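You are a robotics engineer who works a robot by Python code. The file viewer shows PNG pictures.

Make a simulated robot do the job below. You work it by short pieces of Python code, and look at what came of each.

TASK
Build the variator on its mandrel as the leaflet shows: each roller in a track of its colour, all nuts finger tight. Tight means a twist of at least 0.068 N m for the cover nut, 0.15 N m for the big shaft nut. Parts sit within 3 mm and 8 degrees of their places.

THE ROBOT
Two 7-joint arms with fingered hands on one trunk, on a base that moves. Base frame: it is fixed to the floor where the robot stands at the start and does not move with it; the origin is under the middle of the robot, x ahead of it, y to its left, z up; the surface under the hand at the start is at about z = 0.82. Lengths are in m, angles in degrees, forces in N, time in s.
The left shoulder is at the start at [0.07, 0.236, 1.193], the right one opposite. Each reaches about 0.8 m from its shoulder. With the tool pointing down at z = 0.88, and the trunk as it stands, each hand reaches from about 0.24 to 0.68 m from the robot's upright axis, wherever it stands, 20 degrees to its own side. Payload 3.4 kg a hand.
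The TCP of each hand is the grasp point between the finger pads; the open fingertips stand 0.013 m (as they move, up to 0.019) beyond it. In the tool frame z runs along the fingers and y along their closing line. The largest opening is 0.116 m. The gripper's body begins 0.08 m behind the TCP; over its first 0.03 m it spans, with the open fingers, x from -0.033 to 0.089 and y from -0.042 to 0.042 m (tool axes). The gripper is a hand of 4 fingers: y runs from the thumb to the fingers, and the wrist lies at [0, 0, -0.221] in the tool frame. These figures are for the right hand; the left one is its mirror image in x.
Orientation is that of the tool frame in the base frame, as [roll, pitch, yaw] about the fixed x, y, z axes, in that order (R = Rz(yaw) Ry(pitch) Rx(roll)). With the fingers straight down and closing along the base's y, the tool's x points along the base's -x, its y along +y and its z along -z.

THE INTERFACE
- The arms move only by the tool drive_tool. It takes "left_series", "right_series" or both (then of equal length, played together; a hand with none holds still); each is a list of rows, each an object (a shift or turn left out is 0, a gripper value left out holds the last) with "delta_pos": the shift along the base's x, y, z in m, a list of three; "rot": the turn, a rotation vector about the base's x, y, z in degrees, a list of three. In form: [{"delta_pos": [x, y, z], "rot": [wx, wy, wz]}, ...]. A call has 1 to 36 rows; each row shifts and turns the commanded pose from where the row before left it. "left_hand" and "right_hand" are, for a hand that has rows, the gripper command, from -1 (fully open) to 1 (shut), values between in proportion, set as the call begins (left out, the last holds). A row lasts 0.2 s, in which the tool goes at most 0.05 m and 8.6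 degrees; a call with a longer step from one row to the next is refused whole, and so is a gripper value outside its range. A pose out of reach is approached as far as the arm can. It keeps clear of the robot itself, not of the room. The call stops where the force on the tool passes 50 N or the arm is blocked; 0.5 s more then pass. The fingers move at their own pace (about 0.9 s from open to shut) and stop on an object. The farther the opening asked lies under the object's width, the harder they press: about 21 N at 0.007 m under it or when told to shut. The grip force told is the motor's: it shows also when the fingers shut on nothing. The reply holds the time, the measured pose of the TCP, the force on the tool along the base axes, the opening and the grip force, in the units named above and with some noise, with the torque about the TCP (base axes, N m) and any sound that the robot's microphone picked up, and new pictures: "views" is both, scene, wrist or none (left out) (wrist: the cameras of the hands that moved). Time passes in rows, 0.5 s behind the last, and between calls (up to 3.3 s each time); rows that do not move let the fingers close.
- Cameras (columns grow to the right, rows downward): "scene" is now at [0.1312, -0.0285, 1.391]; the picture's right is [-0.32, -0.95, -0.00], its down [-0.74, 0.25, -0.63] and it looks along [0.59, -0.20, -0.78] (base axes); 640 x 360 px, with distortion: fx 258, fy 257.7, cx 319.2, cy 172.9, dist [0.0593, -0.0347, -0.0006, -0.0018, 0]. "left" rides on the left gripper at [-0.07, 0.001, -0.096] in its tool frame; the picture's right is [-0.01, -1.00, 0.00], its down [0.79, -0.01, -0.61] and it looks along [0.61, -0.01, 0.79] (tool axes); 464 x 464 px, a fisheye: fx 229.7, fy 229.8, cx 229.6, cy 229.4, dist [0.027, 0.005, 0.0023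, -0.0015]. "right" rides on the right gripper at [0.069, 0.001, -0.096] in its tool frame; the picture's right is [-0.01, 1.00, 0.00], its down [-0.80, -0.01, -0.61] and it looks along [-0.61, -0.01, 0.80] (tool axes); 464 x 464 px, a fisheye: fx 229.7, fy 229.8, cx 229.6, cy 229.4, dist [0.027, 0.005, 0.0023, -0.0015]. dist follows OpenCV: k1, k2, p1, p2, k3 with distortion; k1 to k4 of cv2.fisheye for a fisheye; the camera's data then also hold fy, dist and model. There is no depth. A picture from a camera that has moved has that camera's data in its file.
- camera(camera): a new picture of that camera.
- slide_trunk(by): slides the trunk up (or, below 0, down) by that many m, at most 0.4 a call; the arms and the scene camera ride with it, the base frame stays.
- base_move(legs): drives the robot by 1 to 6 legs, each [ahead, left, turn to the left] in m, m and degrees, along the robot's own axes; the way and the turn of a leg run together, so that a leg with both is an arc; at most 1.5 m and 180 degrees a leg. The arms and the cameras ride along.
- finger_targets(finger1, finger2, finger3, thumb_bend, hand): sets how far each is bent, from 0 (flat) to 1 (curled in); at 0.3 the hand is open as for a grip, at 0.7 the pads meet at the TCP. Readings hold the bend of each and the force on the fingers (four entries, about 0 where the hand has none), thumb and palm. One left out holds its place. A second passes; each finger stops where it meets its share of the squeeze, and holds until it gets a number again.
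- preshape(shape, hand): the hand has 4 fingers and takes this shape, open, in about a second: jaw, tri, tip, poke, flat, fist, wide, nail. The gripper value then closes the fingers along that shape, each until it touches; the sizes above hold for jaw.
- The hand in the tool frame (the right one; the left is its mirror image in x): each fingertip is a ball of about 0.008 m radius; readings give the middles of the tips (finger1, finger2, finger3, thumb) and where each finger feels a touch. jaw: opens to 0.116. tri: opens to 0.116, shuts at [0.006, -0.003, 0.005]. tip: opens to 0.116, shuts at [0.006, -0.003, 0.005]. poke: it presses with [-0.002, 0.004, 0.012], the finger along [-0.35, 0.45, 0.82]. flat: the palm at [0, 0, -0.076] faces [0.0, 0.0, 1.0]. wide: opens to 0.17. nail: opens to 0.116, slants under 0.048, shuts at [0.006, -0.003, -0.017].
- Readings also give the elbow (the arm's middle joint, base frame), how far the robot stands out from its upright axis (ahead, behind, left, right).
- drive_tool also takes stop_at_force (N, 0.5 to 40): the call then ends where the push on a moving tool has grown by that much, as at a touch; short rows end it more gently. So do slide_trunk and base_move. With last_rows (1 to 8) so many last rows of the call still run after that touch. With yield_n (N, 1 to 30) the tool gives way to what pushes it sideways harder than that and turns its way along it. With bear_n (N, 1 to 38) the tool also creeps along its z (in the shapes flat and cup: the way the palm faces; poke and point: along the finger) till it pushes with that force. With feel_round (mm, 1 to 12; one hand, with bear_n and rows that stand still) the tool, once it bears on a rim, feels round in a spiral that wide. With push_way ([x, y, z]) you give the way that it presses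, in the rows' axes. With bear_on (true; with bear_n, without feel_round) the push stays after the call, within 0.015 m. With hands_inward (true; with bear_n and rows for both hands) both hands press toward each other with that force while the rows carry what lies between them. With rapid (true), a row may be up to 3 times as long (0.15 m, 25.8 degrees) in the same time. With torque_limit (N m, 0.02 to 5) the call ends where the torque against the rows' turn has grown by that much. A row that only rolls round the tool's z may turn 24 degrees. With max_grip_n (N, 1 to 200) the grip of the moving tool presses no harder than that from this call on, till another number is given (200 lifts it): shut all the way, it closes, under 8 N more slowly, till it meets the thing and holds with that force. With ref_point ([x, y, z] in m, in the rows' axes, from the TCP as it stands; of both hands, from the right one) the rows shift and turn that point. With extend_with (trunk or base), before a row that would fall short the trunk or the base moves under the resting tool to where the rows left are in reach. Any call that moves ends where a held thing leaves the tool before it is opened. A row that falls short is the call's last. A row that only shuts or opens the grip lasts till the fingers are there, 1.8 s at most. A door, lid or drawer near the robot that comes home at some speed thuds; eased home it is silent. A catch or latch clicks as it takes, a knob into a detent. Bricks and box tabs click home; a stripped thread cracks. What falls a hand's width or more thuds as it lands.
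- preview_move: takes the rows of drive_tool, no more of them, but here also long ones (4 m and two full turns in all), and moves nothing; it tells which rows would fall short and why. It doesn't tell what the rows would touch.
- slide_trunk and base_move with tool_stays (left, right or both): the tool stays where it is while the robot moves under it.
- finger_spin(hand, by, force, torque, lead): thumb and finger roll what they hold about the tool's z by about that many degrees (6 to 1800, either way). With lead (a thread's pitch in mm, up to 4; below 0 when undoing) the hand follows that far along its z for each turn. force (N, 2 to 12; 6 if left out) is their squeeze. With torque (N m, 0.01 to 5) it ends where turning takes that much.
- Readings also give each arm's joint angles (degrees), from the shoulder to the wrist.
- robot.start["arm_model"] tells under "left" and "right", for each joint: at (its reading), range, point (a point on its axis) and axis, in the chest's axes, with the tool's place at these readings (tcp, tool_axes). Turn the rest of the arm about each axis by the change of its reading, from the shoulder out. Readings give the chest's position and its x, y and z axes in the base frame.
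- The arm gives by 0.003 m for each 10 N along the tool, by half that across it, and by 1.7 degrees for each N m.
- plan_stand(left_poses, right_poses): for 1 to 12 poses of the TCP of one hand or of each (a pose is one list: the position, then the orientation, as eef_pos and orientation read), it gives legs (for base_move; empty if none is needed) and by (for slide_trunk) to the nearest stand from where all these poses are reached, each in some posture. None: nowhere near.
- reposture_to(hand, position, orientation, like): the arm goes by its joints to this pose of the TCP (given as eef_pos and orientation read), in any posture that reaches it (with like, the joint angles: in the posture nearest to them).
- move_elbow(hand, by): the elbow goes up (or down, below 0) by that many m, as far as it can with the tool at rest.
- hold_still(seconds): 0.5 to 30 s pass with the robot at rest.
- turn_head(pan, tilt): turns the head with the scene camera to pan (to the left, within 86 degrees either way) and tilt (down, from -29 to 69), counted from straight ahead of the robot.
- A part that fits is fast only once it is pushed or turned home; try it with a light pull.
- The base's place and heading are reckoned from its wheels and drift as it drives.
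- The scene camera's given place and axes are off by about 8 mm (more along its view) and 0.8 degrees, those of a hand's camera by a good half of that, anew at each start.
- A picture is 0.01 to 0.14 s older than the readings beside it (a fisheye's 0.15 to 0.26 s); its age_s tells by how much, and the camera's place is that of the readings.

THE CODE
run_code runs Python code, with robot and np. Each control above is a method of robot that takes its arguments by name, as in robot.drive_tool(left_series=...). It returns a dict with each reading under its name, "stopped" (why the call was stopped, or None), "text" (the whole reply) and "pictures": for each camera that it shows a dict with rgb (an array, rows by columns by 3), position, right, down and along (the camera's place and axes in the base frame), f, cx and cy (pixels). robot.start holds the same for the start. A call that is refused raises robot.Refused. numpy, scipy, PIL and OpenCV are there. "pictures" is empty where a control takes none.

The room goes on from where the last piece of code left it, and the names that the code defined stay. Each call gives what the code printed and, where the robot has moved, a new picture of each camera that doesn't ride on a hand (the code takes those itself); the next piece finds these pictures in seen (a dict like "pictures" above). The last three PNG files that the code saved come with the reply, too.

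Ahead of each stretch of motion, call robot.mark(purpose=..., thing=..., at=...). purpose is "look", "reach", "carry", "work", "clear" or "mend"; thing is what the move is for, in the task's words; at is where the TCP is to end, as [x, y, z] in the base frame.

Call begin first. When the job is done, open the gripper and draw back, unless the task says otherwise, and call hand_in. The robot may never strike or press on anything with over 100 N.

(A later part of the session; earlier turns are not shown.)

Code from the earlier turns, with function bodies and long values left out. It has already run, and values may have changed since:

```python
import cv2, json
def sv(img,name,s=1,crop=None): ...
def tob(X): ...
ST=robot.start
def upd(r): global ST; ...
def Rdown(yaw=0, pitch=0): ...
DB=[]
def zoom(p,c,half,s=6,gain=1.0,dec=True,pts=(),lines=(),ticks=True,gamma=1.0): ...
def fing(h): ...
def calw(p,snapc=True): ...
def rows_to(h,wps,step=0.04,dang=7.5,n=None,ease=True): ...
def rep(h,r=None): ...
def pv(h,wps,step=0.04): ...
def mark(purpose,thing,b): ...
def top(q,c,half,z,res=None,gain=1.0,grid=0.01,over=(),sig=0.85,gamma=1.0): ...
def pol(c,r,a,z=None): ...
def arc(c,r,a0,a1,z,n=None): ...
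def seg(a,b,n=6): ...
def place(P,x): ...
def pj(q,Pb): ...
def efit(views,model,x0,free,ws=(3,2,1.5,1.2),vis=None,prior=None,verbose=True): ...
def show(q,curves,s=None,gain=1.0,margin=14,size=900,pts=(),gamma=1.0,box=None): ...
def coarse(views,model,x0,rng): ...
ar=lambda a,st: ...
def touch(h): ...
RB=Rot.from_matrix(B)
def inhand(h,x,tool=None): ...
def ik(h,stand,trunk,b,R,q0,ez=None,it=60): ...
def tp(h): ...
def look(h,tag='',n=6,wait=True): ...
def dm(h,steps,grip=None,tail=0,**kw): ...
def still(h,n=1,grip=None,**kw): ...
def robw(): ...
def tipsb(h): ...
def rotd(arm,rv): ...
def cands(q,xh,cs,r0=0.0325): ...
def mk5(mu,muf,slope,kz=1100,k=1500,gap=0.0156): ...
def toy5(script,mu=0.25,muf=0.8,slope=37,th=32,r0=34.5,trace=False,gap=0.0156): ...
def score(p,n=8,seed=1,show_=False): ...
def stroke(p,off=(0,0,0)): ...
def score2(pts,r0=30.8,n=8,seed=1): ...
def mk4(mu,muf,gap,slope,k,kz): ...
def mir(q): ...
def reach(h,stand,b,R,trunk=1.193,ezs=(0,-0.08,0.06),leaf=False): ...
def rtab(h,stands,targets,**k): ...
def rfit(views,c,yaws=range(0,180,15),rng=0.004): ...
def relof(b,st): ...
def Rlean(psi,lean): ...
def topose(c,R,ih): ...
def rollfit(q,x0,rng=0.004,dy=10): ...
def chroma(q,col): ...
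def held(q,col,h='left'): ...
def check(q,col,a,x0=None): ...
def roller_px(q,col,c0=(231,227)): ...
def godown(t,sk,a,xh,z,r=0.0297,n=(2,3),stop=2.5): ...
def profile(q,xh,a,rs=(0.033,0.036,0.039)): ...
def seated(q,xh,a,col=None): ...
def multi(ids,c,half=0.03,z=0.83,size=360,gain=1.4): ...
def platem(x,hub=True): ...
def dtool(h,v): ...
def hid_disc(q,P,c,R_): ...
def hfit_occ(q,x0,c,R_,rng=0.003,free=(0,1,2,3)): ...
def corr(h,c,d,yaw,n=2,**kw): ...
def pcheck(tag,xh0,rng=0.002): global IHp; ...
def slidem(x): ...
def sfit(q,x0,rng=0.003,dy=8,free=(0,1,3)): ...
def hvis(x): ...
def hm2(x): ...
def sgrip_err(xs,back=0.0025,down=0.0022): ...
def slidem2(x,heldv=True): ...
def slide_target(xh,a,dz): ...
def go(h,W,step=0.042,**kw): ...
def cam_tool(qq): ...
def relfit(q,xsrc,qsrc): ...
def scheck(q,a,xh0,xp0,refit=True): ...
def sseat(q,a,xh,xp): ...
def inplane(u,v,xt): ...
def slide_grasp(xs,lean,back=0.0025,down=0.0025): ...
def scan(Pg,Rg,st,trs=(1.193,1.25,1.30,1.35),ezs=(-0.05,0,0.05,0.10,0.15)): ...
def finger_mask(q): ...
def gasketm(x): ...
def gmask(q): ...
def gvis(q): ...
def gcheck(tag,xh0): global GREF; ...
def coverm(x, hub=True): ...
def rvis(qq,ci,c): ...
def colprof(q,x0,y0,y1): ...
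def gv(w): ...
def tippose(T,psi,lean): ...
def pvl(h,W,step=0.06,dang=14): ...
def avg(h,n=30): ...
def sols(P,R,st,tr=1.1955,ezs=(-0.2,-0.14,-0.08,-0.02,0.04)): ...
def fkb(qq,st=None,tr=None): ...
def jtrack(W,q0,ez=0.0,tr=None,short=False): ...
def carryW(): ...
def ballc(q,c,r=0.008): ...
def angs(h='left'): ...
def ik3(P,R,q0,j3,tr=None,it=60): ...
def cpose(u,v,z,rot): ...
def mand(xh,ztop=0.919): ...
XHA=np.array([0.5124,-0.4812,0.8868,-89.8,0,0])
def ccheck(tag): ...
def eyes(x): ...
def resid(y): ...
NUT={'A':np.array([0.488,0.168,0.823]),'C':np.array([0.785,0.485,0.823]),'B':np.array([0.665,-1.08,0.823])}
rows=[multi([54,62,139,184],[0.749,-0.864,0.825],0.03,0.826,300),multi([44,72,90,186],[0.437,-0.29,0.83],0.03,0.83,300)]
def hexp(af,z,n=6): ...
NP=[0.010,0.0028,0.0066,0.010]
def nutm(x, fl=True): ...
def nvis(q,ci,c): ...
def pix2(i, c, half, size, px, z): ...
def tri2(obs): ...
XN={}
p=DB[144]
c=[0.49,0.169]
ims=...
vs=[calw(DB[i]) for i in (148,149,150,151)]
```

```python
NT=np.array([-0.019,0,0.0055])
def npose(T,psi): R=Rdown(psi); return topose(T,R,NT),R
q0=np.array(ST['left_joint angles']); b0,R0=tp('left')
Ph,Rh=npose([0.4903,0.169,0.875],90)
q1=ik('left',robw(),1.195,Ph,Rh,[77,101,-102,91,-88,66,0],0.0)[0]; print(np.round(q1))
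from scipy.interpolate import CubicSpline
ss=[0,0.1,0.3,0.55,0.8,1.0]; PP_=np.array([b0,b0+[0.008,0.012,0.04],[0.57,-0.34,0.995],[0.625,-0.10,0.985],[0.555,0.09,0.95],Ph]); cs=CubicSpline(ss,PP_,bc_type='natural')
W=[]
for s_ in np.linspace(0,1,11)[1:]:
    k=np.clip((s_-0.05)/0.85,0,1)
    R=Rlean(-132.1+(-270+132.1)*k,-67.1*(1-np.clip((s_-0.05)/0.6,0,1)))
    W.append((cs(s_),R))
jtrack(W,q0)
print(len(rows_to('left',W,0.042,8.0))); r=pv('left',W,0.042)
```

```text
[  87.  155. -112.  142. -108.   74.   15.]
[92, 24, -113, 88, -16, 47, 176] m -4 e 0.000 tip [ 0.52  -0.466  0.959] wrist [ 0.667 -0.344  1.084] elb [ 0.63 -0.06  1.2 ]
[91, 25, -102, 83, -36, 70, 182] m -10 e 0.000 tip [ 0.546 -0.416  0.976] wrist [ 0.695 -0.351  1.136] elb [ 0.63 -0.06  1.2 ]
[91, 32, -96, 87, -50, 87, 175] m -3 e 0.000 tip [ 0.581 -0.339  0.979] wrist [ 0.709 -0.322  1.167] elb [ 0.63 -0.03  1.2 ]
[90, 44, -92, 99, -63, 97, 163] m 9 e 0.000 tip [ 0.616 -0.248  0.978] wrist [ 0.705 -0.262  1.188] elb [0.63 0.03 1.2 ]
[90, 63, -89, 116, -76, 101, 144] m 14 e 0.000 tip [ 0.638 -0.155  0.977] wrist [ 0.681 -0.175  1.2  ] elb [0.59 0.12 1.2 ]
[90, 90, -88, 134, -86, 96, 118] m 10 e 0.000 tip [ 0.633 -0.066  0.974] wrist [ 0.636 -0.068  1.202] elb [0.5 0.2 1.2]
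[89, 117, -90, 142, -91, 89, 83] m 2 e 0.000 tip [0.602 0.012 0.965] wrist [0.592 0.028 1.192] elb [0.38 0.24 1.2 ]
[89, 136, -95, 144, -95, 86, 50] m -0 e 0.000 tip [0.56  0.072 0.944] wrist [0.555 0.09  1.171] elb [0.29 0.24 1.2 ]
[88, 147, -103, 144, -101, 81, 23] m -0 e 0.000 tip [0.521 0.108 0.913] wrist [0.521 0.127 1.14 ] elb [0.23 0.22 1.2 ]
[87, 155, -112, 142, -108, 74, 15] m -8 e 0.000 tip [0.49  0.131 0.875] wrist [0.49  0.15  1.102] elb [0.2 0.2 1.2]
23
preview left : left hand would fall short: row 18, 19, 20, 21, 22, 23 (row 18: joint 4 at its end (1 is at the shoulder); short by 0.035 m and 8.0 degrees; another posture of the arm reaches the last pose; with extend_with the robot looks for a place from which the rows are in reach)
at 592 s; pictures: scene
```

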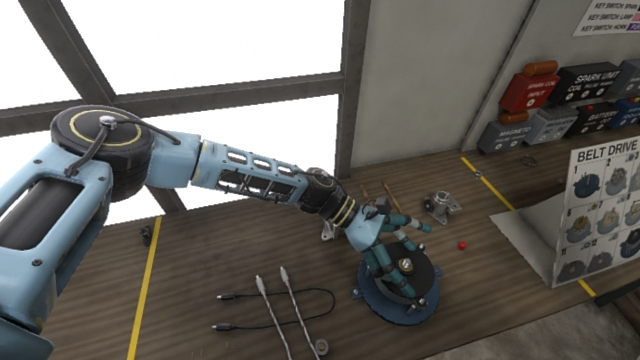

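```python
def planA(b0):
    ss=[0,0.25,0.5,0.78,1.0]; PP_=np.array([b0,[0.575,-0.33,0.99],[0.645,-0.12,0.965],[0.585,0.08,0.925],Ph]); cs=CubicSpline(ss,PP_,bc_type='natural'); W=[]
    for s_ in np.linspace(0,1,11)[1:]:
        k=np.clip(s_/0.88,0,1)**0.9
        W.append((cs(s_),Rlean(-132.1+(-270+132.1)*k,-67.1*(1-np.clip(s_/0.68,0,1)))))
    return W
def jt3(W,q0,j3s,tr=None):
    qq=np.array(q0,float)
    for (P,R),j3 in zip(W,np.interp(np.linspace(0,1,len(W)),np.linspace(0,1,len(j3s)),j3s)):
        qq,e,m,pts=ik3(P,R,qq,j3,tr); print(np.round(qq).astype(int).tolist(),'m %.0f e %.3f'%(m,e),'tcp',np.round(P,3),'wrist',np.round(pts[2],3),'elb',np.round(pts[1],2))
    return qq
jt3(planA(b0+[0,0,0.06])+[npose([0.4903,0.169,0.83],90)],q0,[-120,-105,-110],1.255)
```

```text
[93, 21, -120, 81, -15, 59, 165] m 7 e 0.000 tcp [ 0.533 -0.426  0.996] wrist [ 0.696 -0.337  1.116] elb [ 0.63 -0.07  1.25]
[94, 23, -117, 78, -31, 75, 161] m 11 e 0.000 tcp [ 0.559 -0.365  0.993] wrist [ 0.719 -0.332  1.143] elb [ 0.63 -0.07  1.26]
[95, 30, -114, 84, -47, 84, 154] m 18 e 0.000 tcp [ 0.592 -0.292  0.986] wrist [ 0.727 -0.302  1.162] elb [ 0.63 -0.03  1.27]
[95, 44, -111, 96, -65, 89, 142] m 26 e 0.000 tcp [ 0.626 -0.207  0.977] wrist [ 0.722 -0.243  1.173] elb [0.63 0.03 1.26]
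[93, 63, -108, 111, -83, 89, 127] m 26 e 0.000 tcp [ 0.645 -0.12   0.965] wrist [ 0.7   -0.159  1.176] elb [0.59 0.11 1.25]
[88, 87, -105, 126, -98, 84, 106] m 18 e 0.000 tcp [ 0.64  -0.037  0.952] wrist [ 0.659 -0.06   1.172] elb [0.51 0.2  1.25]
[84, 110, -106, 134, -104, 73, 76] m 10 e 0.000 tcp [0.614 0.035 0.938] wrist [0.614 0.035 1.16 ] elb [0.41 0.24 1.25]
[77, 123, -107, 135, -106, 66, 51] m 9 e 0.000 tcp [0.577 0.089 0.921] wrist [0.577 0.089 1.143] elb [0.35 0.24 1.27]
[65, 130, -108, 136, -107, 53, 34] m 8 e 0.000 tcp [0.535 0.125 0.902] wrist [0.535 0.125 1.123] elb [0.32 0.24 1.31]
[48, 132, -109, 136, -111, 35, 35] m 8 e 0.000 tcp [0.49 0.15 0.88] wrist [0.49  0.15  1.102] elb [0.34 0.22 1.36]
[41, 120, -110, 130, -122, 27, 50] m 14 e 0.000 tcp [0.49  0.15  0.835] wrist [0.49  0.15  1.057] elb [0.39 0.23 1.33]
at 592 s; pictures: none, as the robot has not moved
```

```python
mark('clear','cover',b0+[0,0,0.07])
r=upd(robot.preshape(shape='tip',hand='left')); fing('left')
r=upd(robot.slide_trunk(by=0.07)); rep('left'); fing('left')
Ph,Rh=npose([0.4903,0.169,0.882],90)
mark('reach','cover nut',npose([0.4903,0.169,0.8305],90)[0])
W=planA(tp('left')[0])
r=go('left',W,step=0.042,dang=8.0,grip=gv(0.024),max_grip_n=200)
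if r is not None:
    fing('left'); print(np.round(tipsb('left'),4))
    q=look('left','nutA hover',n=10); sv(q['rgb'],'a.png',2)
    s=look('scene','cover alone',n=10,wait=False); sv(show(s,coverm([0.5124,-0.4812,0.8917,-59.8,0,0])+mand(XHA),size=900,margin=12,gamma=0.7),'b.png')
```

```text
left tip w 0.1158 bend [0.3, 0.3, 0.31, 0.23] tips [[-0.0189, 0.0658, 0.0051], [0.0193, 0.0653, 0.0047], [0.0198, -0.0648, 0.0055], [-0.0198, -0.0668, 0.005]] ff [0.1, 0.1, 0.0, 0.1, 0.0, 0.1]
left t=594.5 at [ 0.509  -0.4807  0.9381] yaw -132.1 tilt [-35.2 -39.4] F [0.3 0.7 0. ] M [ 0.02 -0.03 -0.01] w 0.1156 g 0.1 j [  89   23 -120   92    2   35  158]
left tip w 0.1156 bend [0.3, 0.3, 0.3, 0.23] tips [[-0.019, 0.0662, 0.0044], [0.0195, 0.0665, 0.0048], [0.0198, -0.0656, 0.0048], [-0.0188, -0.0658, 0.0055]] ff [0.0, 0.0, 0.0, 0.0, 0.0, 0.0]
preview left : every row is in reach
left t=599.7 at [0.4903 0.15   0.8875] yaw 90.0 tilt [-0. -0.] F [ 0.  -0.1  0.3] M [ 0.01 -0.02 -0.03] w 0.0230 g 0.2 j [ 45 147 -99 143 -94  39  20]
  >> stops so far: 1
left tip w 0.023 bend [0.62, 0.62, 0.62, 0.62] tips [[-0.0194, 0.0197, 0.0046], [0.019, 0.0197, 0.0051], [0.0194, -0.0196, 0.0053], [-0.0194, -0.0199, 0.0059]] ff [0.0, 0.0, 0.1, 0.0, 0.0, 0.0]
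[[0.4706 0.1694 0.8829]
 [0.4706 0.131  0.8824]
 [0.5099 0.1306 0.8822]
 [0.5102 0.1694 0.8816]]
at 600 s; pictures: scene, a.png, b.png
```

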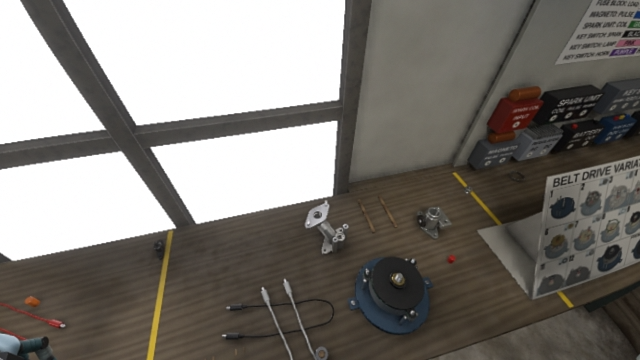

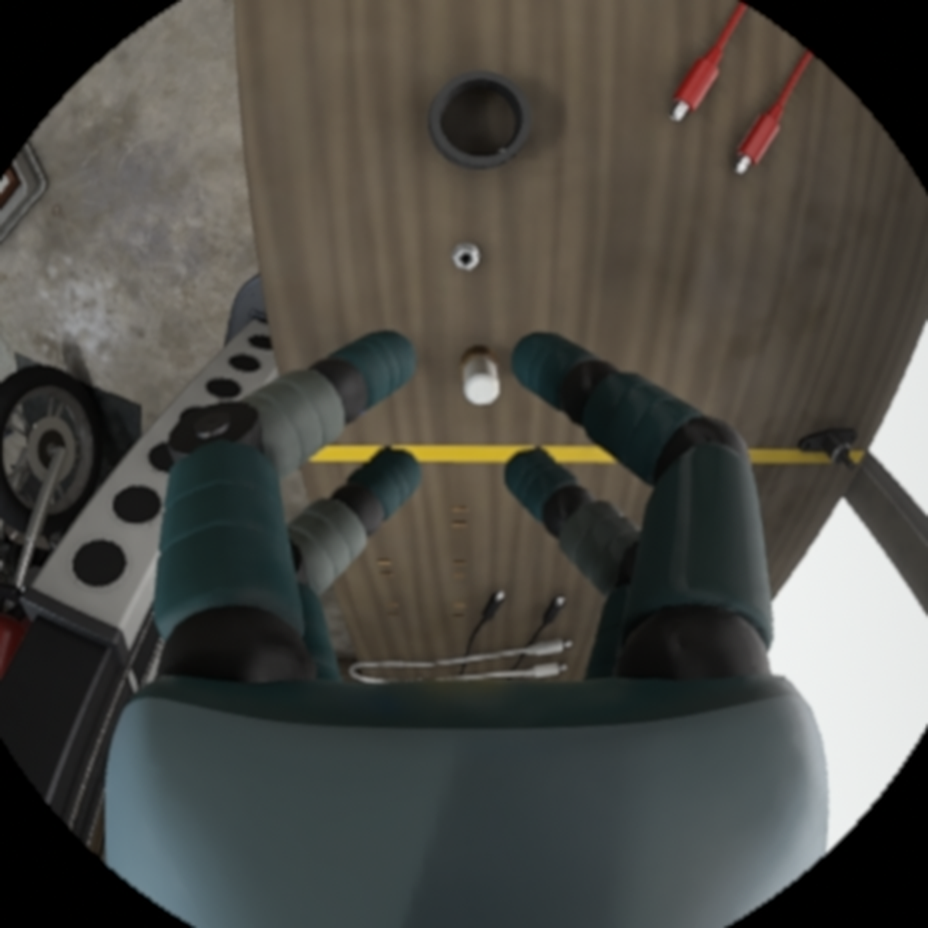

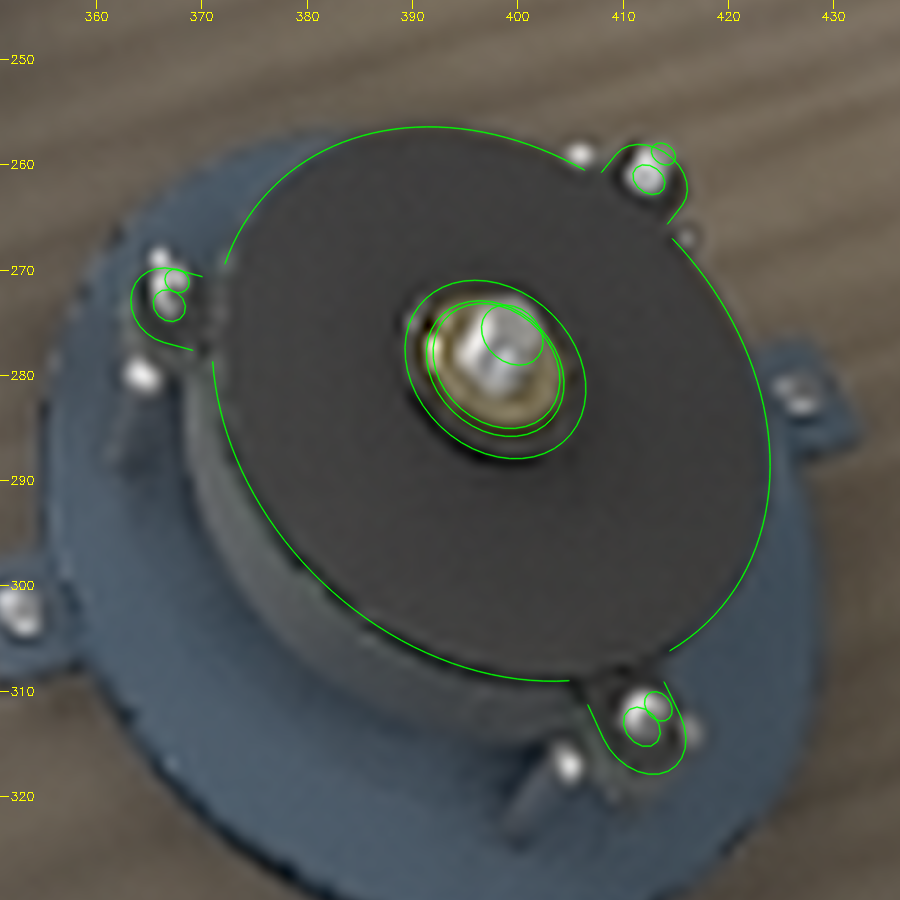

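```python
rep('left'); NP[:]=[0.010,0.0028,0.006,0.0083]
def nutfit(q,x0,rng=0.004,free=[0,1,3]):
    x0=coarse([q],lambda x:nutm(x,False),x0,{0:ar(rng,0.0005),1:ar(rng,0.0005),3:np.arange(-30,30,10)})
    return efit([q],lambda x:nutm(x,False),x0,free,ws=(1.5,1.2,1.0))
xn=nutfit(q,XN['A'])
sv(np.hstack([show(q,nutm(xn),size=500,margin=6),cv2.resize(top(q,[0.49,0.15],0.07,0.8206,grid=0.02),(500,500))]),'a.png')
P,R=npose([xn[0],xn[1],0.838],90); pv('left',[(P,R)],0.03)
```

```text
left t=600.2 at [0.486  0.1525 0.9554] yaw 90.0 tilt [0.5 0. ] F [0.1 0.3 0.5] M [-0.03 -0.02  0.06] w 0.0230 g 0.1 j [ 45 147 -99 143 -94  39  20]
fit [0.4881, 0.17, 0.8289, 20.3513, 0.0, 0.0] n 53 med px 0.33 sd [0.28, 0.2, 7.55]
preview left : every row is in reach
at 600 s; pictures: scene, a.png
```

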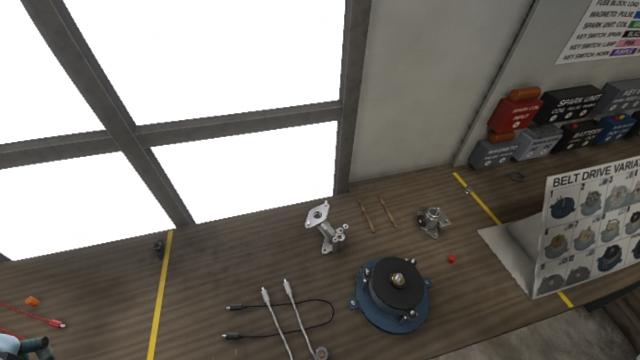

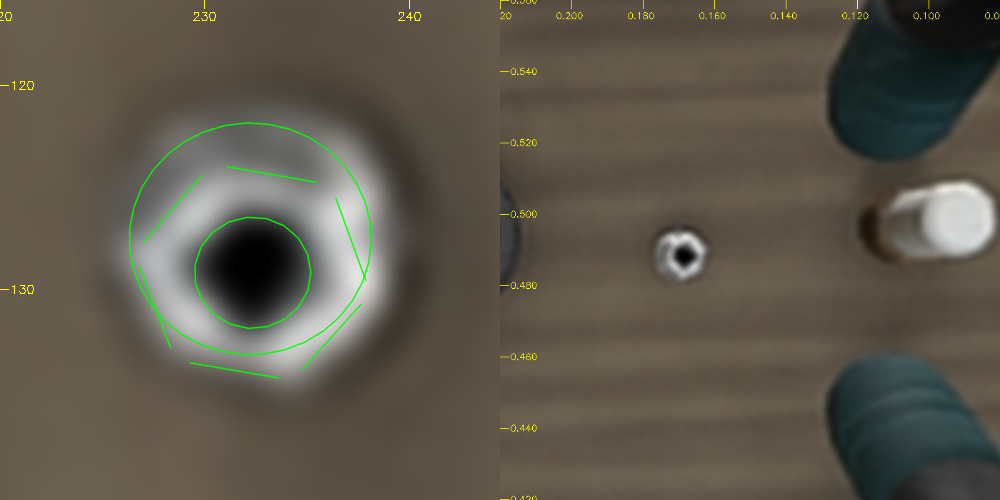

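```python
P,R=npose([xn[0],xn[1],0.852],104)
r=go('left',[(P,R)],step=0.03)
q=look('left','nutA low',n=10); rep('left'); fing('left')
xn=nutfit(q,xn,0.003); b,R=tp('left'); tip=b+(RB*R).apply(NT); print('tip',np.round(tip,4),'nut-tip mm',np.round((xn[:2]-tip[:2])*1e3,2))
sv(np.hstack([show(q,nutm(xn),size=600,margin=6),cv2.resize(zoom(q,(232,200),70,5),(600,600))]),'a.png')
```

```text
preview left : every row is in reach
left t=602.4 at [0.4927 0.1515 0.8575] yaw 104.0 tilt [-0. -0.] F [-0.3 -1.2 -0.3] M [ 0.01  0.01 -0.01] w 0.0230 g 0.0 j [  51  125 -114  131 -117   34   54]
  >> stops so far: 1
left t=602.9 at [0.4962 0.1501 0.8594] yaw 104.1 tilt [-0.2  0.1] F [-0.5  0.5 -0.3] M [ 0.03  0.02 -0.01] w 0.0230 g 0.1 j [  51  125 -114  131 -117   34   54]
left tip w 0.023 bend [0.62, 0.62, 0.62, 0.62] tips [[-0.0194, 0.0197, 0.0046], [0.019, 0.0197, 0.0051], [0.0194, -0.0196, 0.0053], [-0.0194, -0.0199, 0.0059]] ff [0.0, 0.0, 0.0, 0.1, 0.1, 0.0]
fit [0.4896, 0.1695, 0.8289, 15.1304, 0.0, 0.0] n 55 med px 0.31 sd [0.16, 0.14, 4.63]
tip [0.4916 0.1685 0.8539] nut-tip mm [-1.99  1.05]
at 603 s; pictures: scene, a.png
```

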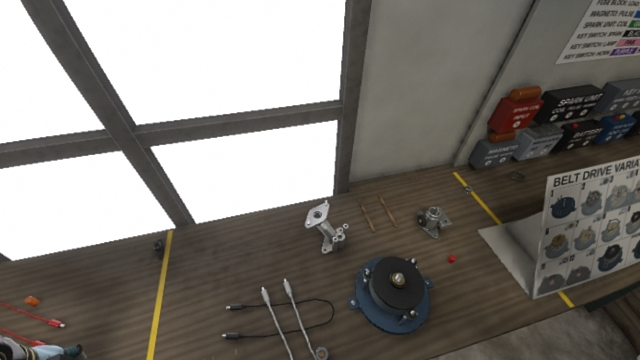

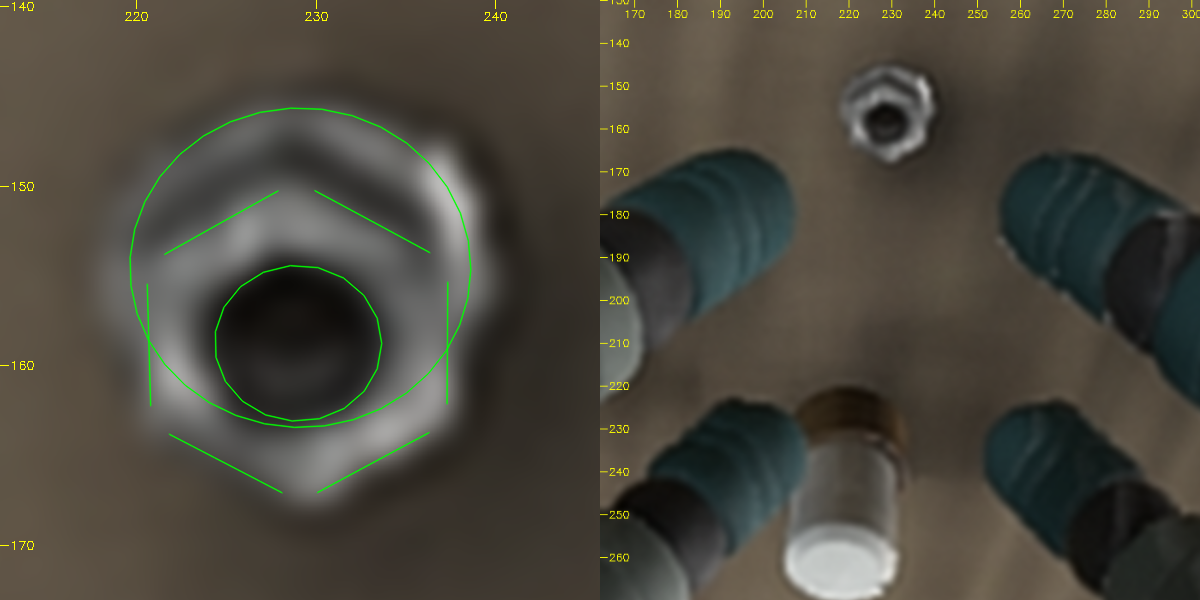

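```python
NP[2]=0.0064
d=np.r_[(xn[:2]-tip[:2])*0.85,0.8335-tip[2]]
r=dm('left',[(d*[0.8,0.8,0.5],0.5,1),(d*[0.2,0.2,0.35],0,1),(d*[0,0,0.15],0,1)],stop_at_force=3.0)
r=still('left',7,bear_n=2.0); fing('left'); touch('left'); angs()
q=look('left','nutA down',n=10,wait=False)
xn=nutfit(q,xn,0.002); b,R=tp('left'); tip=b+(RB*R).apply(NT); print('tip',np.round(tip,4),'nut in tool',np.round(inhand('left',xn)[0],4))
sv(cv2.resize(zoom(q,(232,200),70,6,lines=[pj(q,c) for c in nutm(xn)]),(800,800)),'a.png')
```

```text
left t=604.6 at [0.4945 0.1509 0.839 ] yaw 104.6 tilt [-0.2  0.1] F [ 1.2 -0.3  0.2] M [-0.01 -0.   -0.01] w 0.0230 g 0.1 j [  53  121 -118  128 -121   32   59]
  >> stops so far: 1
left t=606.2 at [0.495  0.1515 0.8344] yaw 104.5 tilt [-0.2  0.1] F [-0.2  0.9  0.3] M [ 0.03 -0.01  0.  ] w 0.0230 g 0.1 j [  53  120 -119  128 -121   32   59]
  >> stops so far: 1
left tip w 0.023 bend [0.62, 0.62, 0.62, 0.62] tips [[-0.0194, 0.0197, 0.0046], [0.019, 0.0197, 0.0051], [0.0194, -0.0196, 0.0053], [-0.0194, -0.0199, 0.0059]] ff [0.1, 0.0, 0.1, 0.0, 0.0, 0.0]
touch None meanF [-0.06 -0.05 -0.08]
contact offsets (bench), angle under equator, place []
fit [0.4899, 0.1706, 0.8289, 15.3648, 0.0, 0.0] n 54 med px 0.38 sd [0.16, 0.14, 4.26]
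tip [0.4902 0.1699 0.829 ] nut in tool [-0.0197  0.0001  0.0056]
at 606 s; pictures: scene, a.png
```

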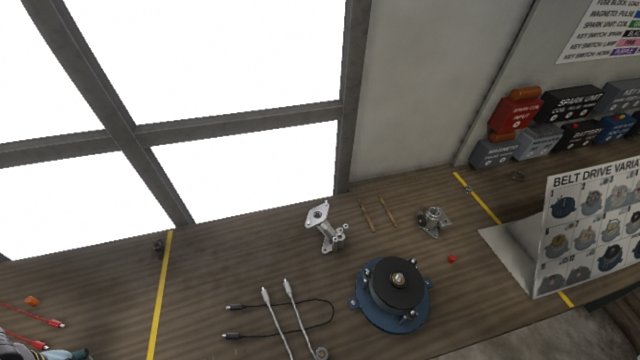

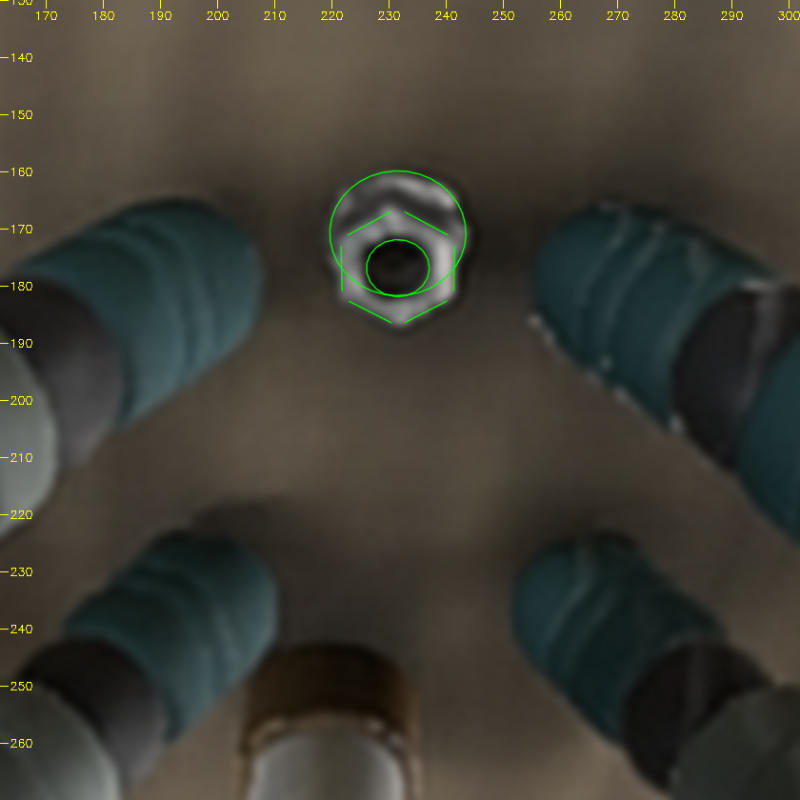

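```python
r=still('left',6,bear_n=2.5); fing('left'); touch('left'); angs()
if ST.get('left_touch'):
    r=still('left',5,grip=1.0,bear_n=2.0,max_grip_n=4); fing('left'); touch('left'); angs()
    q=look('left','nutA pinched',n=10,wait=False)
    sv(cv2.resize(zoom(q,(232,200),70,6),(800,800)),'a.png')
```

```text
left t=607.6 at [0.4947 0.1509 0.8347] yaw 104.5 tilt [-0.1  0. ] F [-0.2  0.3  1.6] M [-0.02 -0.03  0.01] w 0.0231 g 0.1 j [  53  120 -119  128 -122   32   60]
  >> stops so far: 1
left tip w 0.0231 bend [0.62, 0.62, 0.62, 0.62] tips [[-0.0194, 0.0197, 0.0046], [0.019, 0.0197, 0.0051], [0.0194, -0.0196, 0.0053], [-0.0194, -0.0199, 0.0059]] ff [0.1, 0.3, 1.0, 0.0, 0.0, 0.0]
touch [None, [0.0185, 0.0222, 0.0134], [0.0195, -0.0217, 0.0141], None] meanF [0.14 0.46 2.17]
contact offsets (bench), angle under equator, place [([-2.6, -0.1, -8.3], 72.8, [0.4778, 0.1274, 0.8213]), ([2.0, 0.4, -8.8], 76.7, [0.5206, 0.1375, 0.8205])]
left t=609.4 at [0.4944 0.1513 0.8347] yaw 104.5 tilt [-0.2  0.1] F [-0.4 -0.2  1.3] M [0.01 0.01 0.01] w 0.0029 g 4.2 j [  53  120 -119  128 -122   32   60]
  >> stops so far: 1
left tip w 0.0029 bend [0.67, 0.71, 0.71, 0.69] tips [[-0.0189, 0.0122, 0.0044], [0.0183, 0.0065, 0.0043], [0.0188, -0.0067, 0.0041], [-0.0193, -0.0103, 0.0048]] ff [4.6, 0.0, 0.1, 0.0, 4.3, 0.1]
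touch [[-0.0195, 0.0064, 0.0059], None, None, [-0.0178, -0.0038, 0.0057]] meanF [ 0.04 -0.22  2.04]
contact offsets (bench), angle under equator, place [([5.5, 2.0, -1.5], 14.5, [0.4833, 0.1686, 0.8289]), ([-5.9, -3.1, -0.9], 7.6, [0.4936, 0.1695, 0.8291])]
at 609 s; pictures: scene, a.png
```

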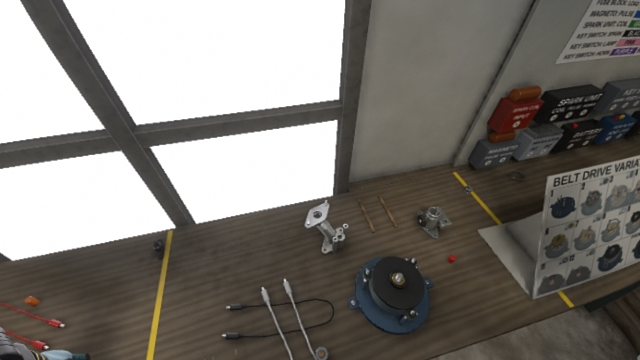

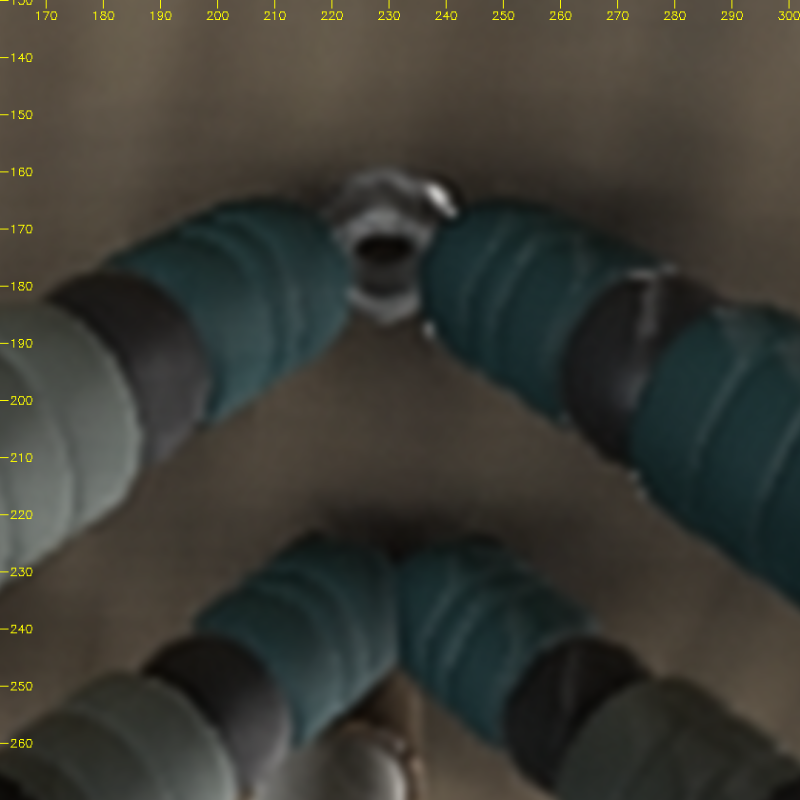

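```python
SA180=pol(XHA,0.065,180.2,0.9038); print(SA180)
mark('carry','cover nut',npose(SA180+[0,0,0.009],0)[0])
r=dm('left',[([0,0,0.004],0,1),([0,0,0.024],0,3),([0,0.002,0.016],0,1)]); fing('left'); touch('left'); angs()
q=look('left','nutA lifted',n=12); fing('left'); angs()
sv(cv2.resize(zoom(q,(230,178),30,14,gamma=0.8),(840,840)),'a.png')
```

```text
[ 0.4474 -0.4814  0.9038]
left t=610.6 at [0.4944 0.1512 0.8466] yaw 104.5 tilt [-0.2  0. ] F [-0.2  0.6 -0.5] M [-0.    0.01 -0.02] w 0.0009 g 3.7 j [  51  123 -117  130 -119   32   57] STOP: stopped in row 4 (left hand): the held thing left the tool; the commanded pose is now the measured one
  >> stops so far: 1
left tip w 0.0009 bend [0.71, 0.71, 0.71, 0.72] tips [[-0.018, 0.0072, 0.0027], [0.0183, 0.0065, 0.0043], [0.0188, -0.0067, 0.0041], [-0.0183, -0.0058, 0.0046]] ff [0.0, 0.1, 0.0, 0.1, 0.0, 0.0]
touch None meanF None
contact offsets (bench), angle under equator, place []
left tip w 0.0009 bend [0.71, 0.71, 0.71, 0.72] tips [[-0.018, 0.0072, 0.0027], [0.0183, 0.0065, 0.0043], [0.0188, -0.0067, 0.0041], [-0.0183, -0.0058, 0.0046]] ff [0.0, 0.1, 0.0, 0.0, 0.0, 0.0]
contact offsets (bench), angle under equator, place []
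at 611 s; pictures: scene, a.png
```

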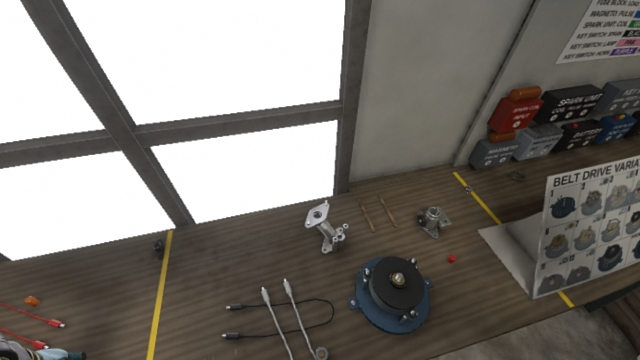

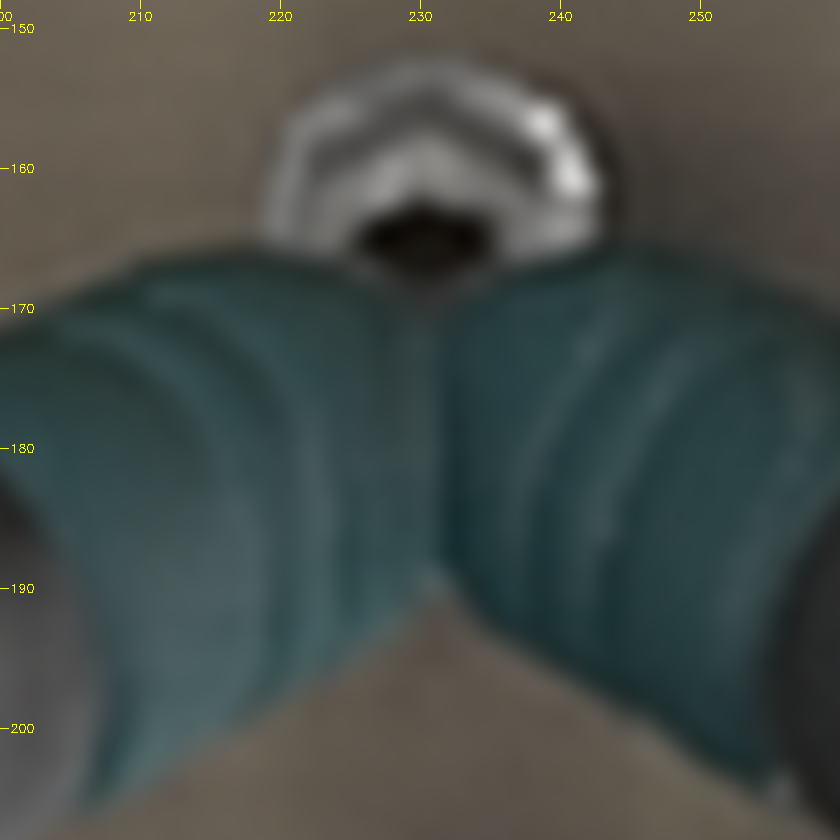

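```python
mark('mend','cover nut',tp('left')[0]-[0,0,0.012])
r=still('left',2,grip=gv(0.016),max_grip_n=200); fing('left')
q=look('left','nutA again',n=10,wait=False)
xn=nutfit(q,xn,0.002); ih=inhand('left',xn)[0]; print('nut in tool',np.round(ih,4))
d=dtool('left',[ih[0]+0.019,ih[1],0])*0.8; d[2]=0.8350-tp('left')[0][2]; print(d)
ax=dtool('left',[0,1,0])*0.7
r=dm('left',[(d*[1,1,0.7],ax,1),(d*[0,0,0.3],0,1)],bear_n=4.0,tail=6); fing('left'); touch('left'); angs()
```

```text
left t=612.4 at [0.4944 0.1512 0.8466] yaw 104.5 tilt [-0.2  0. ] F [0.2 0.3 0.2] M [-0.01 -0.01 -0.01] w 0.0149 g 0.0 j [  51  123 -117  130 -120   32   58]
  >> stops so far: 1
left tip w 0.0149 bend [0.65, 0.64, 0.65, 0.65] tips [[-0.0192, 0.0162, 0.0055], [0.0192, 0.0156, 0.0054], [0.0195, -0.0161, 0.0045], [-0.0192, -0.0161, 0.0055]] ff [0.1, 0.0, 0.0, 0.0, 0.0, 0.1]
fit [0.4886, 0.1705, 0.8289, 15.6362, 0.0, 0.0] n 56 med px 0.26 sd [0.14, 0.1, 3.52]
nut in tool [-0.0201  0.0008  0.0177]
[-0.0008  0.0007 -0.0116]
left t=614.1 at [0.493  0.1517 0.8346] yaw 104.5 tilt [ 0.2 -0.4] F [-0.1  1.6  2.7] M [ 0.04 -0.06  0.02] w 0.0163 g 0.1 j [  52  120 -119  128 -122   30   59]
  >> stops so far: 1
left tip w 0.0163 bend [0.65, 0.64, 0.65, 0.64] tips [[-0.0192, 0.0153, 0.0044], [0.0192, 0.0156, 0.0054], [0.0195, -0.0161, 0.0045], [-0.0192, -0.0161, 0.0055]] ff [0.3, 0.8, 0.2, 0.1, 2.5, 0.0]
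touch [[-0.0228, 0.0169, 0.0147], [0.0153, 0.0184, 0.0141], None, [-0.0213, -0.0171, 0.0138]] meanF [-0.11  0.79  5.33]
contact offsets (bench), angle under equator, place [([-2.4, 3.0, -10.3], 69.6, [0.471, 0.1694, 0.8197]), ([-3.7, 3.0, -8.7], 61.6, [0.4791, 0.1322, 0.8206]), ([0.5, 2.2, -8.3], 74.7, [0.5043, 0.1765, 0.8207])]
at 614 s; pictures: scene
```

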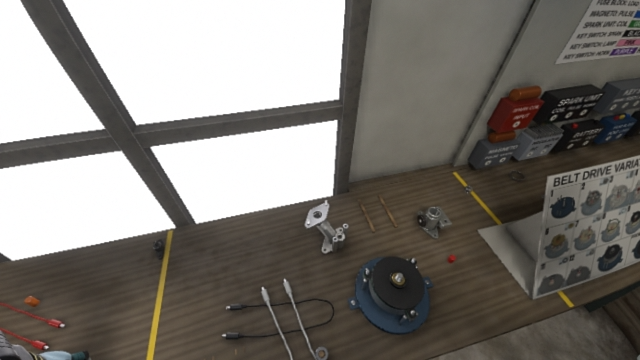

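```python
r=still('left',5,grip=1.0,bear_n=4.5,max_grip_n=3); fing('left'); touch('left'); angs()
q=look('left','nutA pinched 2',n=12,wait=False)
sv(cv2.resize(zoom(q,(230,178),36,12,gamma=0.8),(840,840)),'a.png')
```

```text
left t=615.5 at [0.4927 0.1514 0.8348] yaw 104.5 tilt [ 0.2 -0.5] F [ 0.7 -0.7  3.1] M [ 0.06  0.01 -0.01] w 0.0030 g 2.7 j [  52  120 -119  128 -122   30   59]
  >> stops so far: 1
left tip w 0.003 bend [0.67, 0.71, 0.71, 0.68] tips [[-0.019, 0.0112, 0.0046], [0.0196, 0.0072, 0.0041], [0.0188, -0.0062, 0.0043], [-0.0192, -0.01, 0.0055]] ff [4.4, 0.0, 0.0, 0.1, 4.7, 0.0]
touch [[-0.0197, 0.0079, 0.0075], None, None, [-0.0196, -0.0064, 0.0079]] meanF [0.82 0.48 4.35]
contact offsets (bench), angle under equator, place [([3.0, 1.5, -2.9], 40.7, [0.4802, 0.1684, 0.8271]), ([-3.6, -0.5, -2.4], 33.7, [0.494, 0.1719, 0.8267])]
at 615 s; pictures: scene, a.png
```

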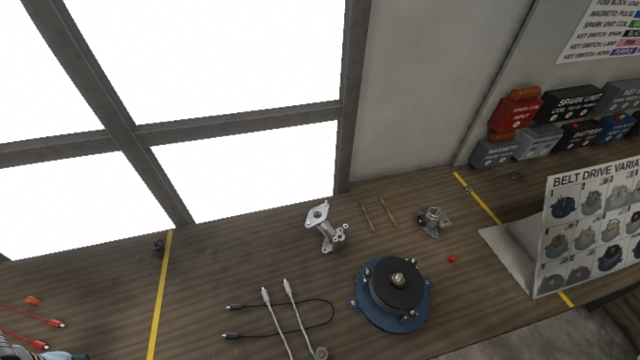

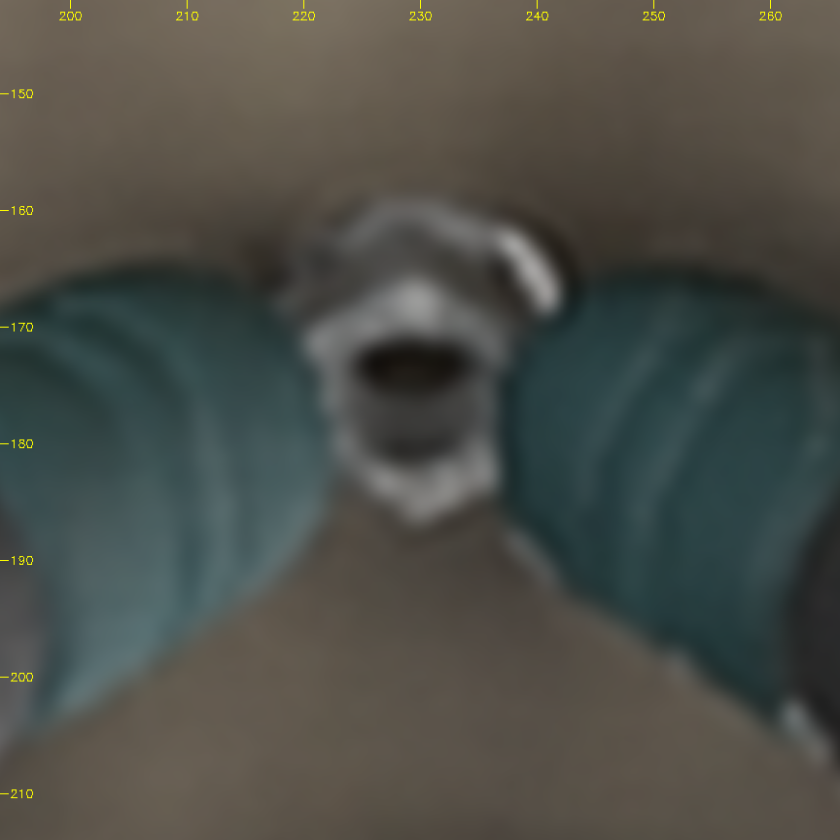

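```python
mark('carry','cover nut',npose(SA180+[0,0,0.009],0)[0])
r=dm('left',[([0,0,0.002],0,2),([0,0,0.004],0,2)],tail=2); fing('left'); touch('left'); angs()
q=look('left','nutA lifted 2',n=12,wait=False)
sv(cv2.resize(zoom(q,(230,178),36,12,gamma=0.8),(840,840)),'a.png')
```

```text
left t=616.7 at [0.4927 0.1514 0.8408] yaw 104.5 tilt [ 0.2 -0.5] F [ 0.5 -0.7  0.2] M [-0.02 -0.01  0.  ] w 0.0024 g 3.5 j [  52  122 -118  128 -120   30   58]
  >> stops so far: 1
left tip w 0.0024 bend [0.67, 0.71, 0.71, 0.69] tips [[-0.019, 0.0112, 0.0046], [0.0196, 0.0072, 0.0041], [0.0188, -0.0062, 0.0043], [-0.0192, -0.01, 0.0055]] ff [2.9, 0.1, 0.0, 0.0, 3.0, 0.0]
touch [[-0.0188, 0.0064, 0.0073], None, None, [-0.0197, -0.0041, 0.0057]] meanF [ 0.1   0.11 -0.05]
contact offsets (bench), angle under equator, place [([4.7, 1.0, -2.7], 29.2, [0.4818, 0.1679, 0.8333]), ([-5.8, -1.0, -0.2], 2.1, [0.4918, 0.1714, 0.8349])]
at 617 s; pictures: scene, a.png
```

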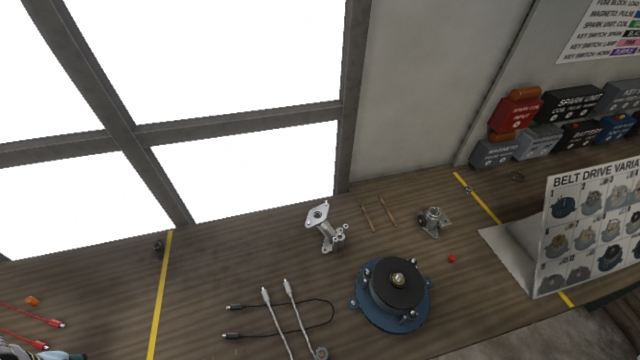

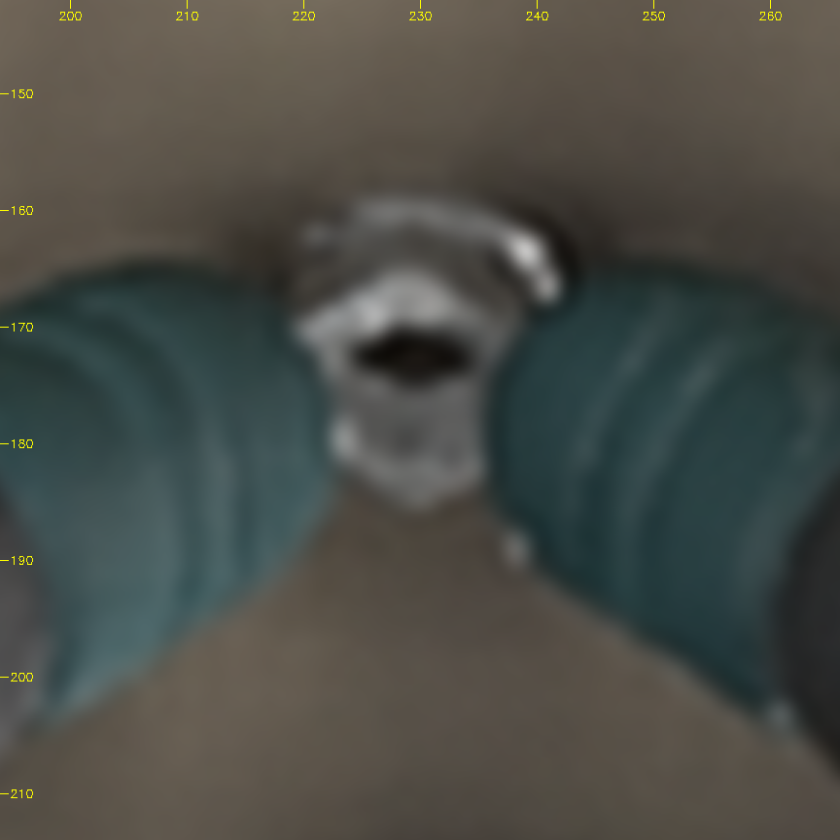

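```python
qa=q
r=upd(robot.hold_still(seconds=2.0)); fing('left'); touch('left'); angs()
q=look('left','nutA lifted 3',n=12,wait=False)
sv(np.hstack([cv2.resize(zoom(p,(230,175),22,14,gamma=0.8),(600,600)) for p in (qa,q)]),'a.png')
def shift(a,b,box=(222,158,238,187)):
    A=a['rgbf'].mean(2); B_=b['rgbf'].mean(2); x0,y0,x1,y1=box; XX,YY=np.meshgrid(np.arange(x0,x1).astype(np.float32),np.arange(y0,y1).astype(np.float32))
    f=lambda p:(cv2.remap(B_,XX+np.float32(p[0]),YY+np.float32(p[1]),cv2.INTER_CUBIC)*p[2]-A[y0:y1,x0:x1]).ravel()
    best=min(((np.sum(f([i,j,1])**2),i,j) for i in np.arange(-2,2.01,0.125) for j in np.arange(-3,3.01,0.125))); return best[1:],np.sqrt(best[0]/XX.size)
print(shift(qa,q), shift(DB[qa['id']-1],qa))
```

```text
left tip w 0.0024 bend [0.67, 0.71, 0.71, 0.69] tips [[-0.019, 0.0112, 0.0046], [0.0196, 0.0072, 0.0041], [0.0188, -0.0062, 0.0043], [-0.0192, -0.01, 0.0055]] ff [2.9, 0.0, 0.0, 0.0, 3.0, 0.0]
touch [[-0.0189, 0.0062, 0.0071], None, None, [-0.0188, -0.0042, 0.0058]] meanF [-0.04  0.05  0.05]
contact offsets (bench), angle under equator, place [([4.9, 1.1, -2.5], 26.5, [0.4828, 0.1687, 0.8331]), ([-5.5, -1.8, -0.3], 3.0, [0.4928, 0.1712, 0.8344])]
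((np.float64(0.0), np.float64(0.0)), np.float32(3.4053736)) ((np.float64(-0.25), np.float64(-0.875)), np.float32(12.612093))
at 619 s; pictures: scene, a.png
```

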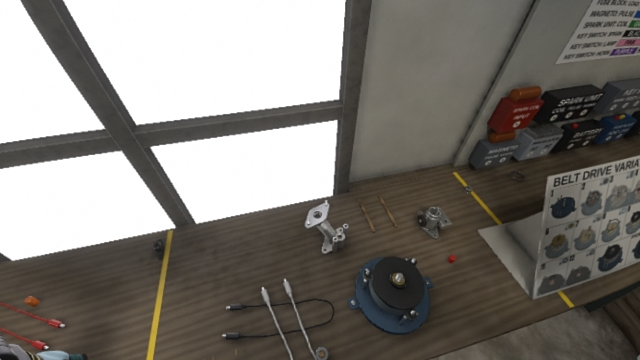

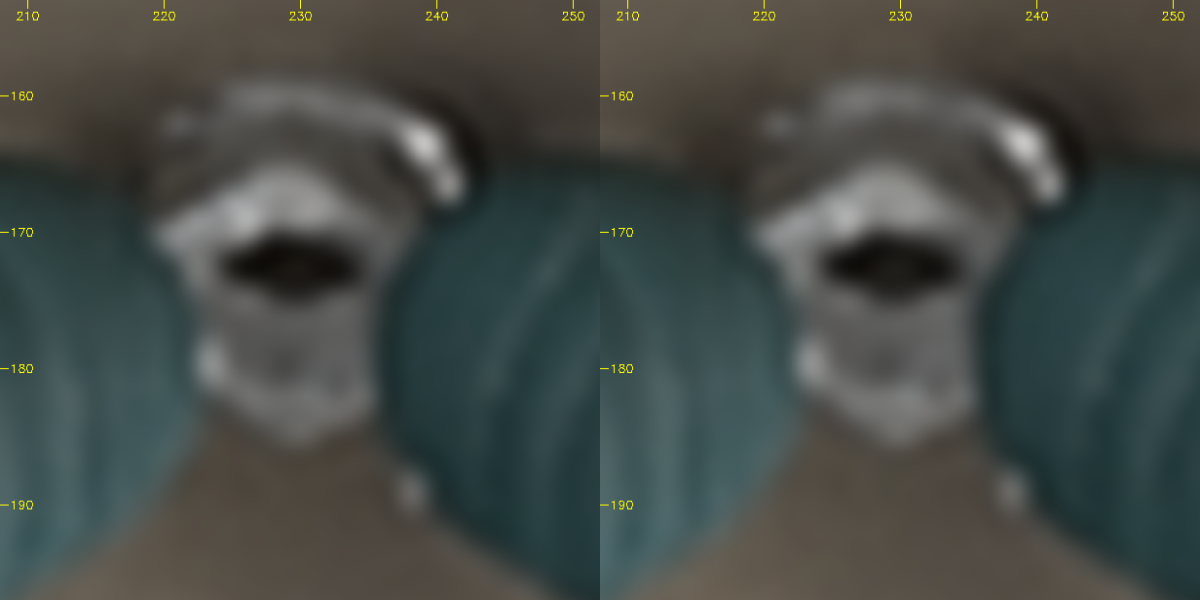

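```python
QN0=q
b,R=tp('left'); t0=b+(RB*R).apply(NT)
W=[npose(T,p) for T,p in ((t0+[0.002,0.002,0.022],104),([0.52,0.16,0.876],98),([0.59,0.08,0.878],82),([0.625,-0.04,0.878],62),([0.595,-0.17,0.882],40),([0.53,-0.29,0.90],20),([0.47,-0.40,0.928],6),([0.450,-0.465,0.928],0),(np.r_[SA180[:2],0.9235],0))]
print(len(rows_to('left',W,0.036,8.0)))
r=go('left',W,step=0.036)
if r is not None:
    fing('left'); touch('left'); angs()
    q=look('left','nutA over stud',n=12); print(shift(QN0,q)); rep('left')
    sv(cv2.resize(zoom(q,(230,168),40,12,gamma=0.8,lines=[pj(q,c) for c in mand(XHA)]),(840,840)),'a.png'); sv(q['rgb'],'b.png',2)
```

```text
22
preview left : every row is in reach
left t=619.9 at [0.5257 0.1362 0.8749] yaw 97.3 tilt [-0.3 -0.1] F [ 0.1 -0.2  1.1] M [-0.03 -0.06  0.01] w 0.0018 g 3.4 j [  48  124 -105  132 -111   38   48] STOP: stopped in row 4 (left hand): the held thing left the tool; the commanded pose is now the measured one
  >> stops so far: 1
left tip w 0.0018 bend [0.7, 0.71, 0.71, 0.73] tips [[-0.019, 0.0086, 0.0028], [0.0196, 0.0072, 0.0041], [0.0188, -0.0062, 0.0043], [-0.0182, -0.0067, 0.0045]] ff [0.1, 0.0, 0.0, 0.0, 0.0, 0.0]
touch None meanF None
contact offsets (bench), angle under equator, place []
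((np.float64(-2.0), np.float64(-3.0)), np.float32(28.465605))
left t=620.5 at [0.5257 0.1362 0.8749] yaw 97.3 tilt [-0.3 -0.1] F [-0.5  0.8  0.3] M [-0.04 -0.01 -0.01] w 0.0014 g 3.2 j [  48  124 -105  132 -111   38   48]
at 620 s; pictures: scene, a.png, b.png
```

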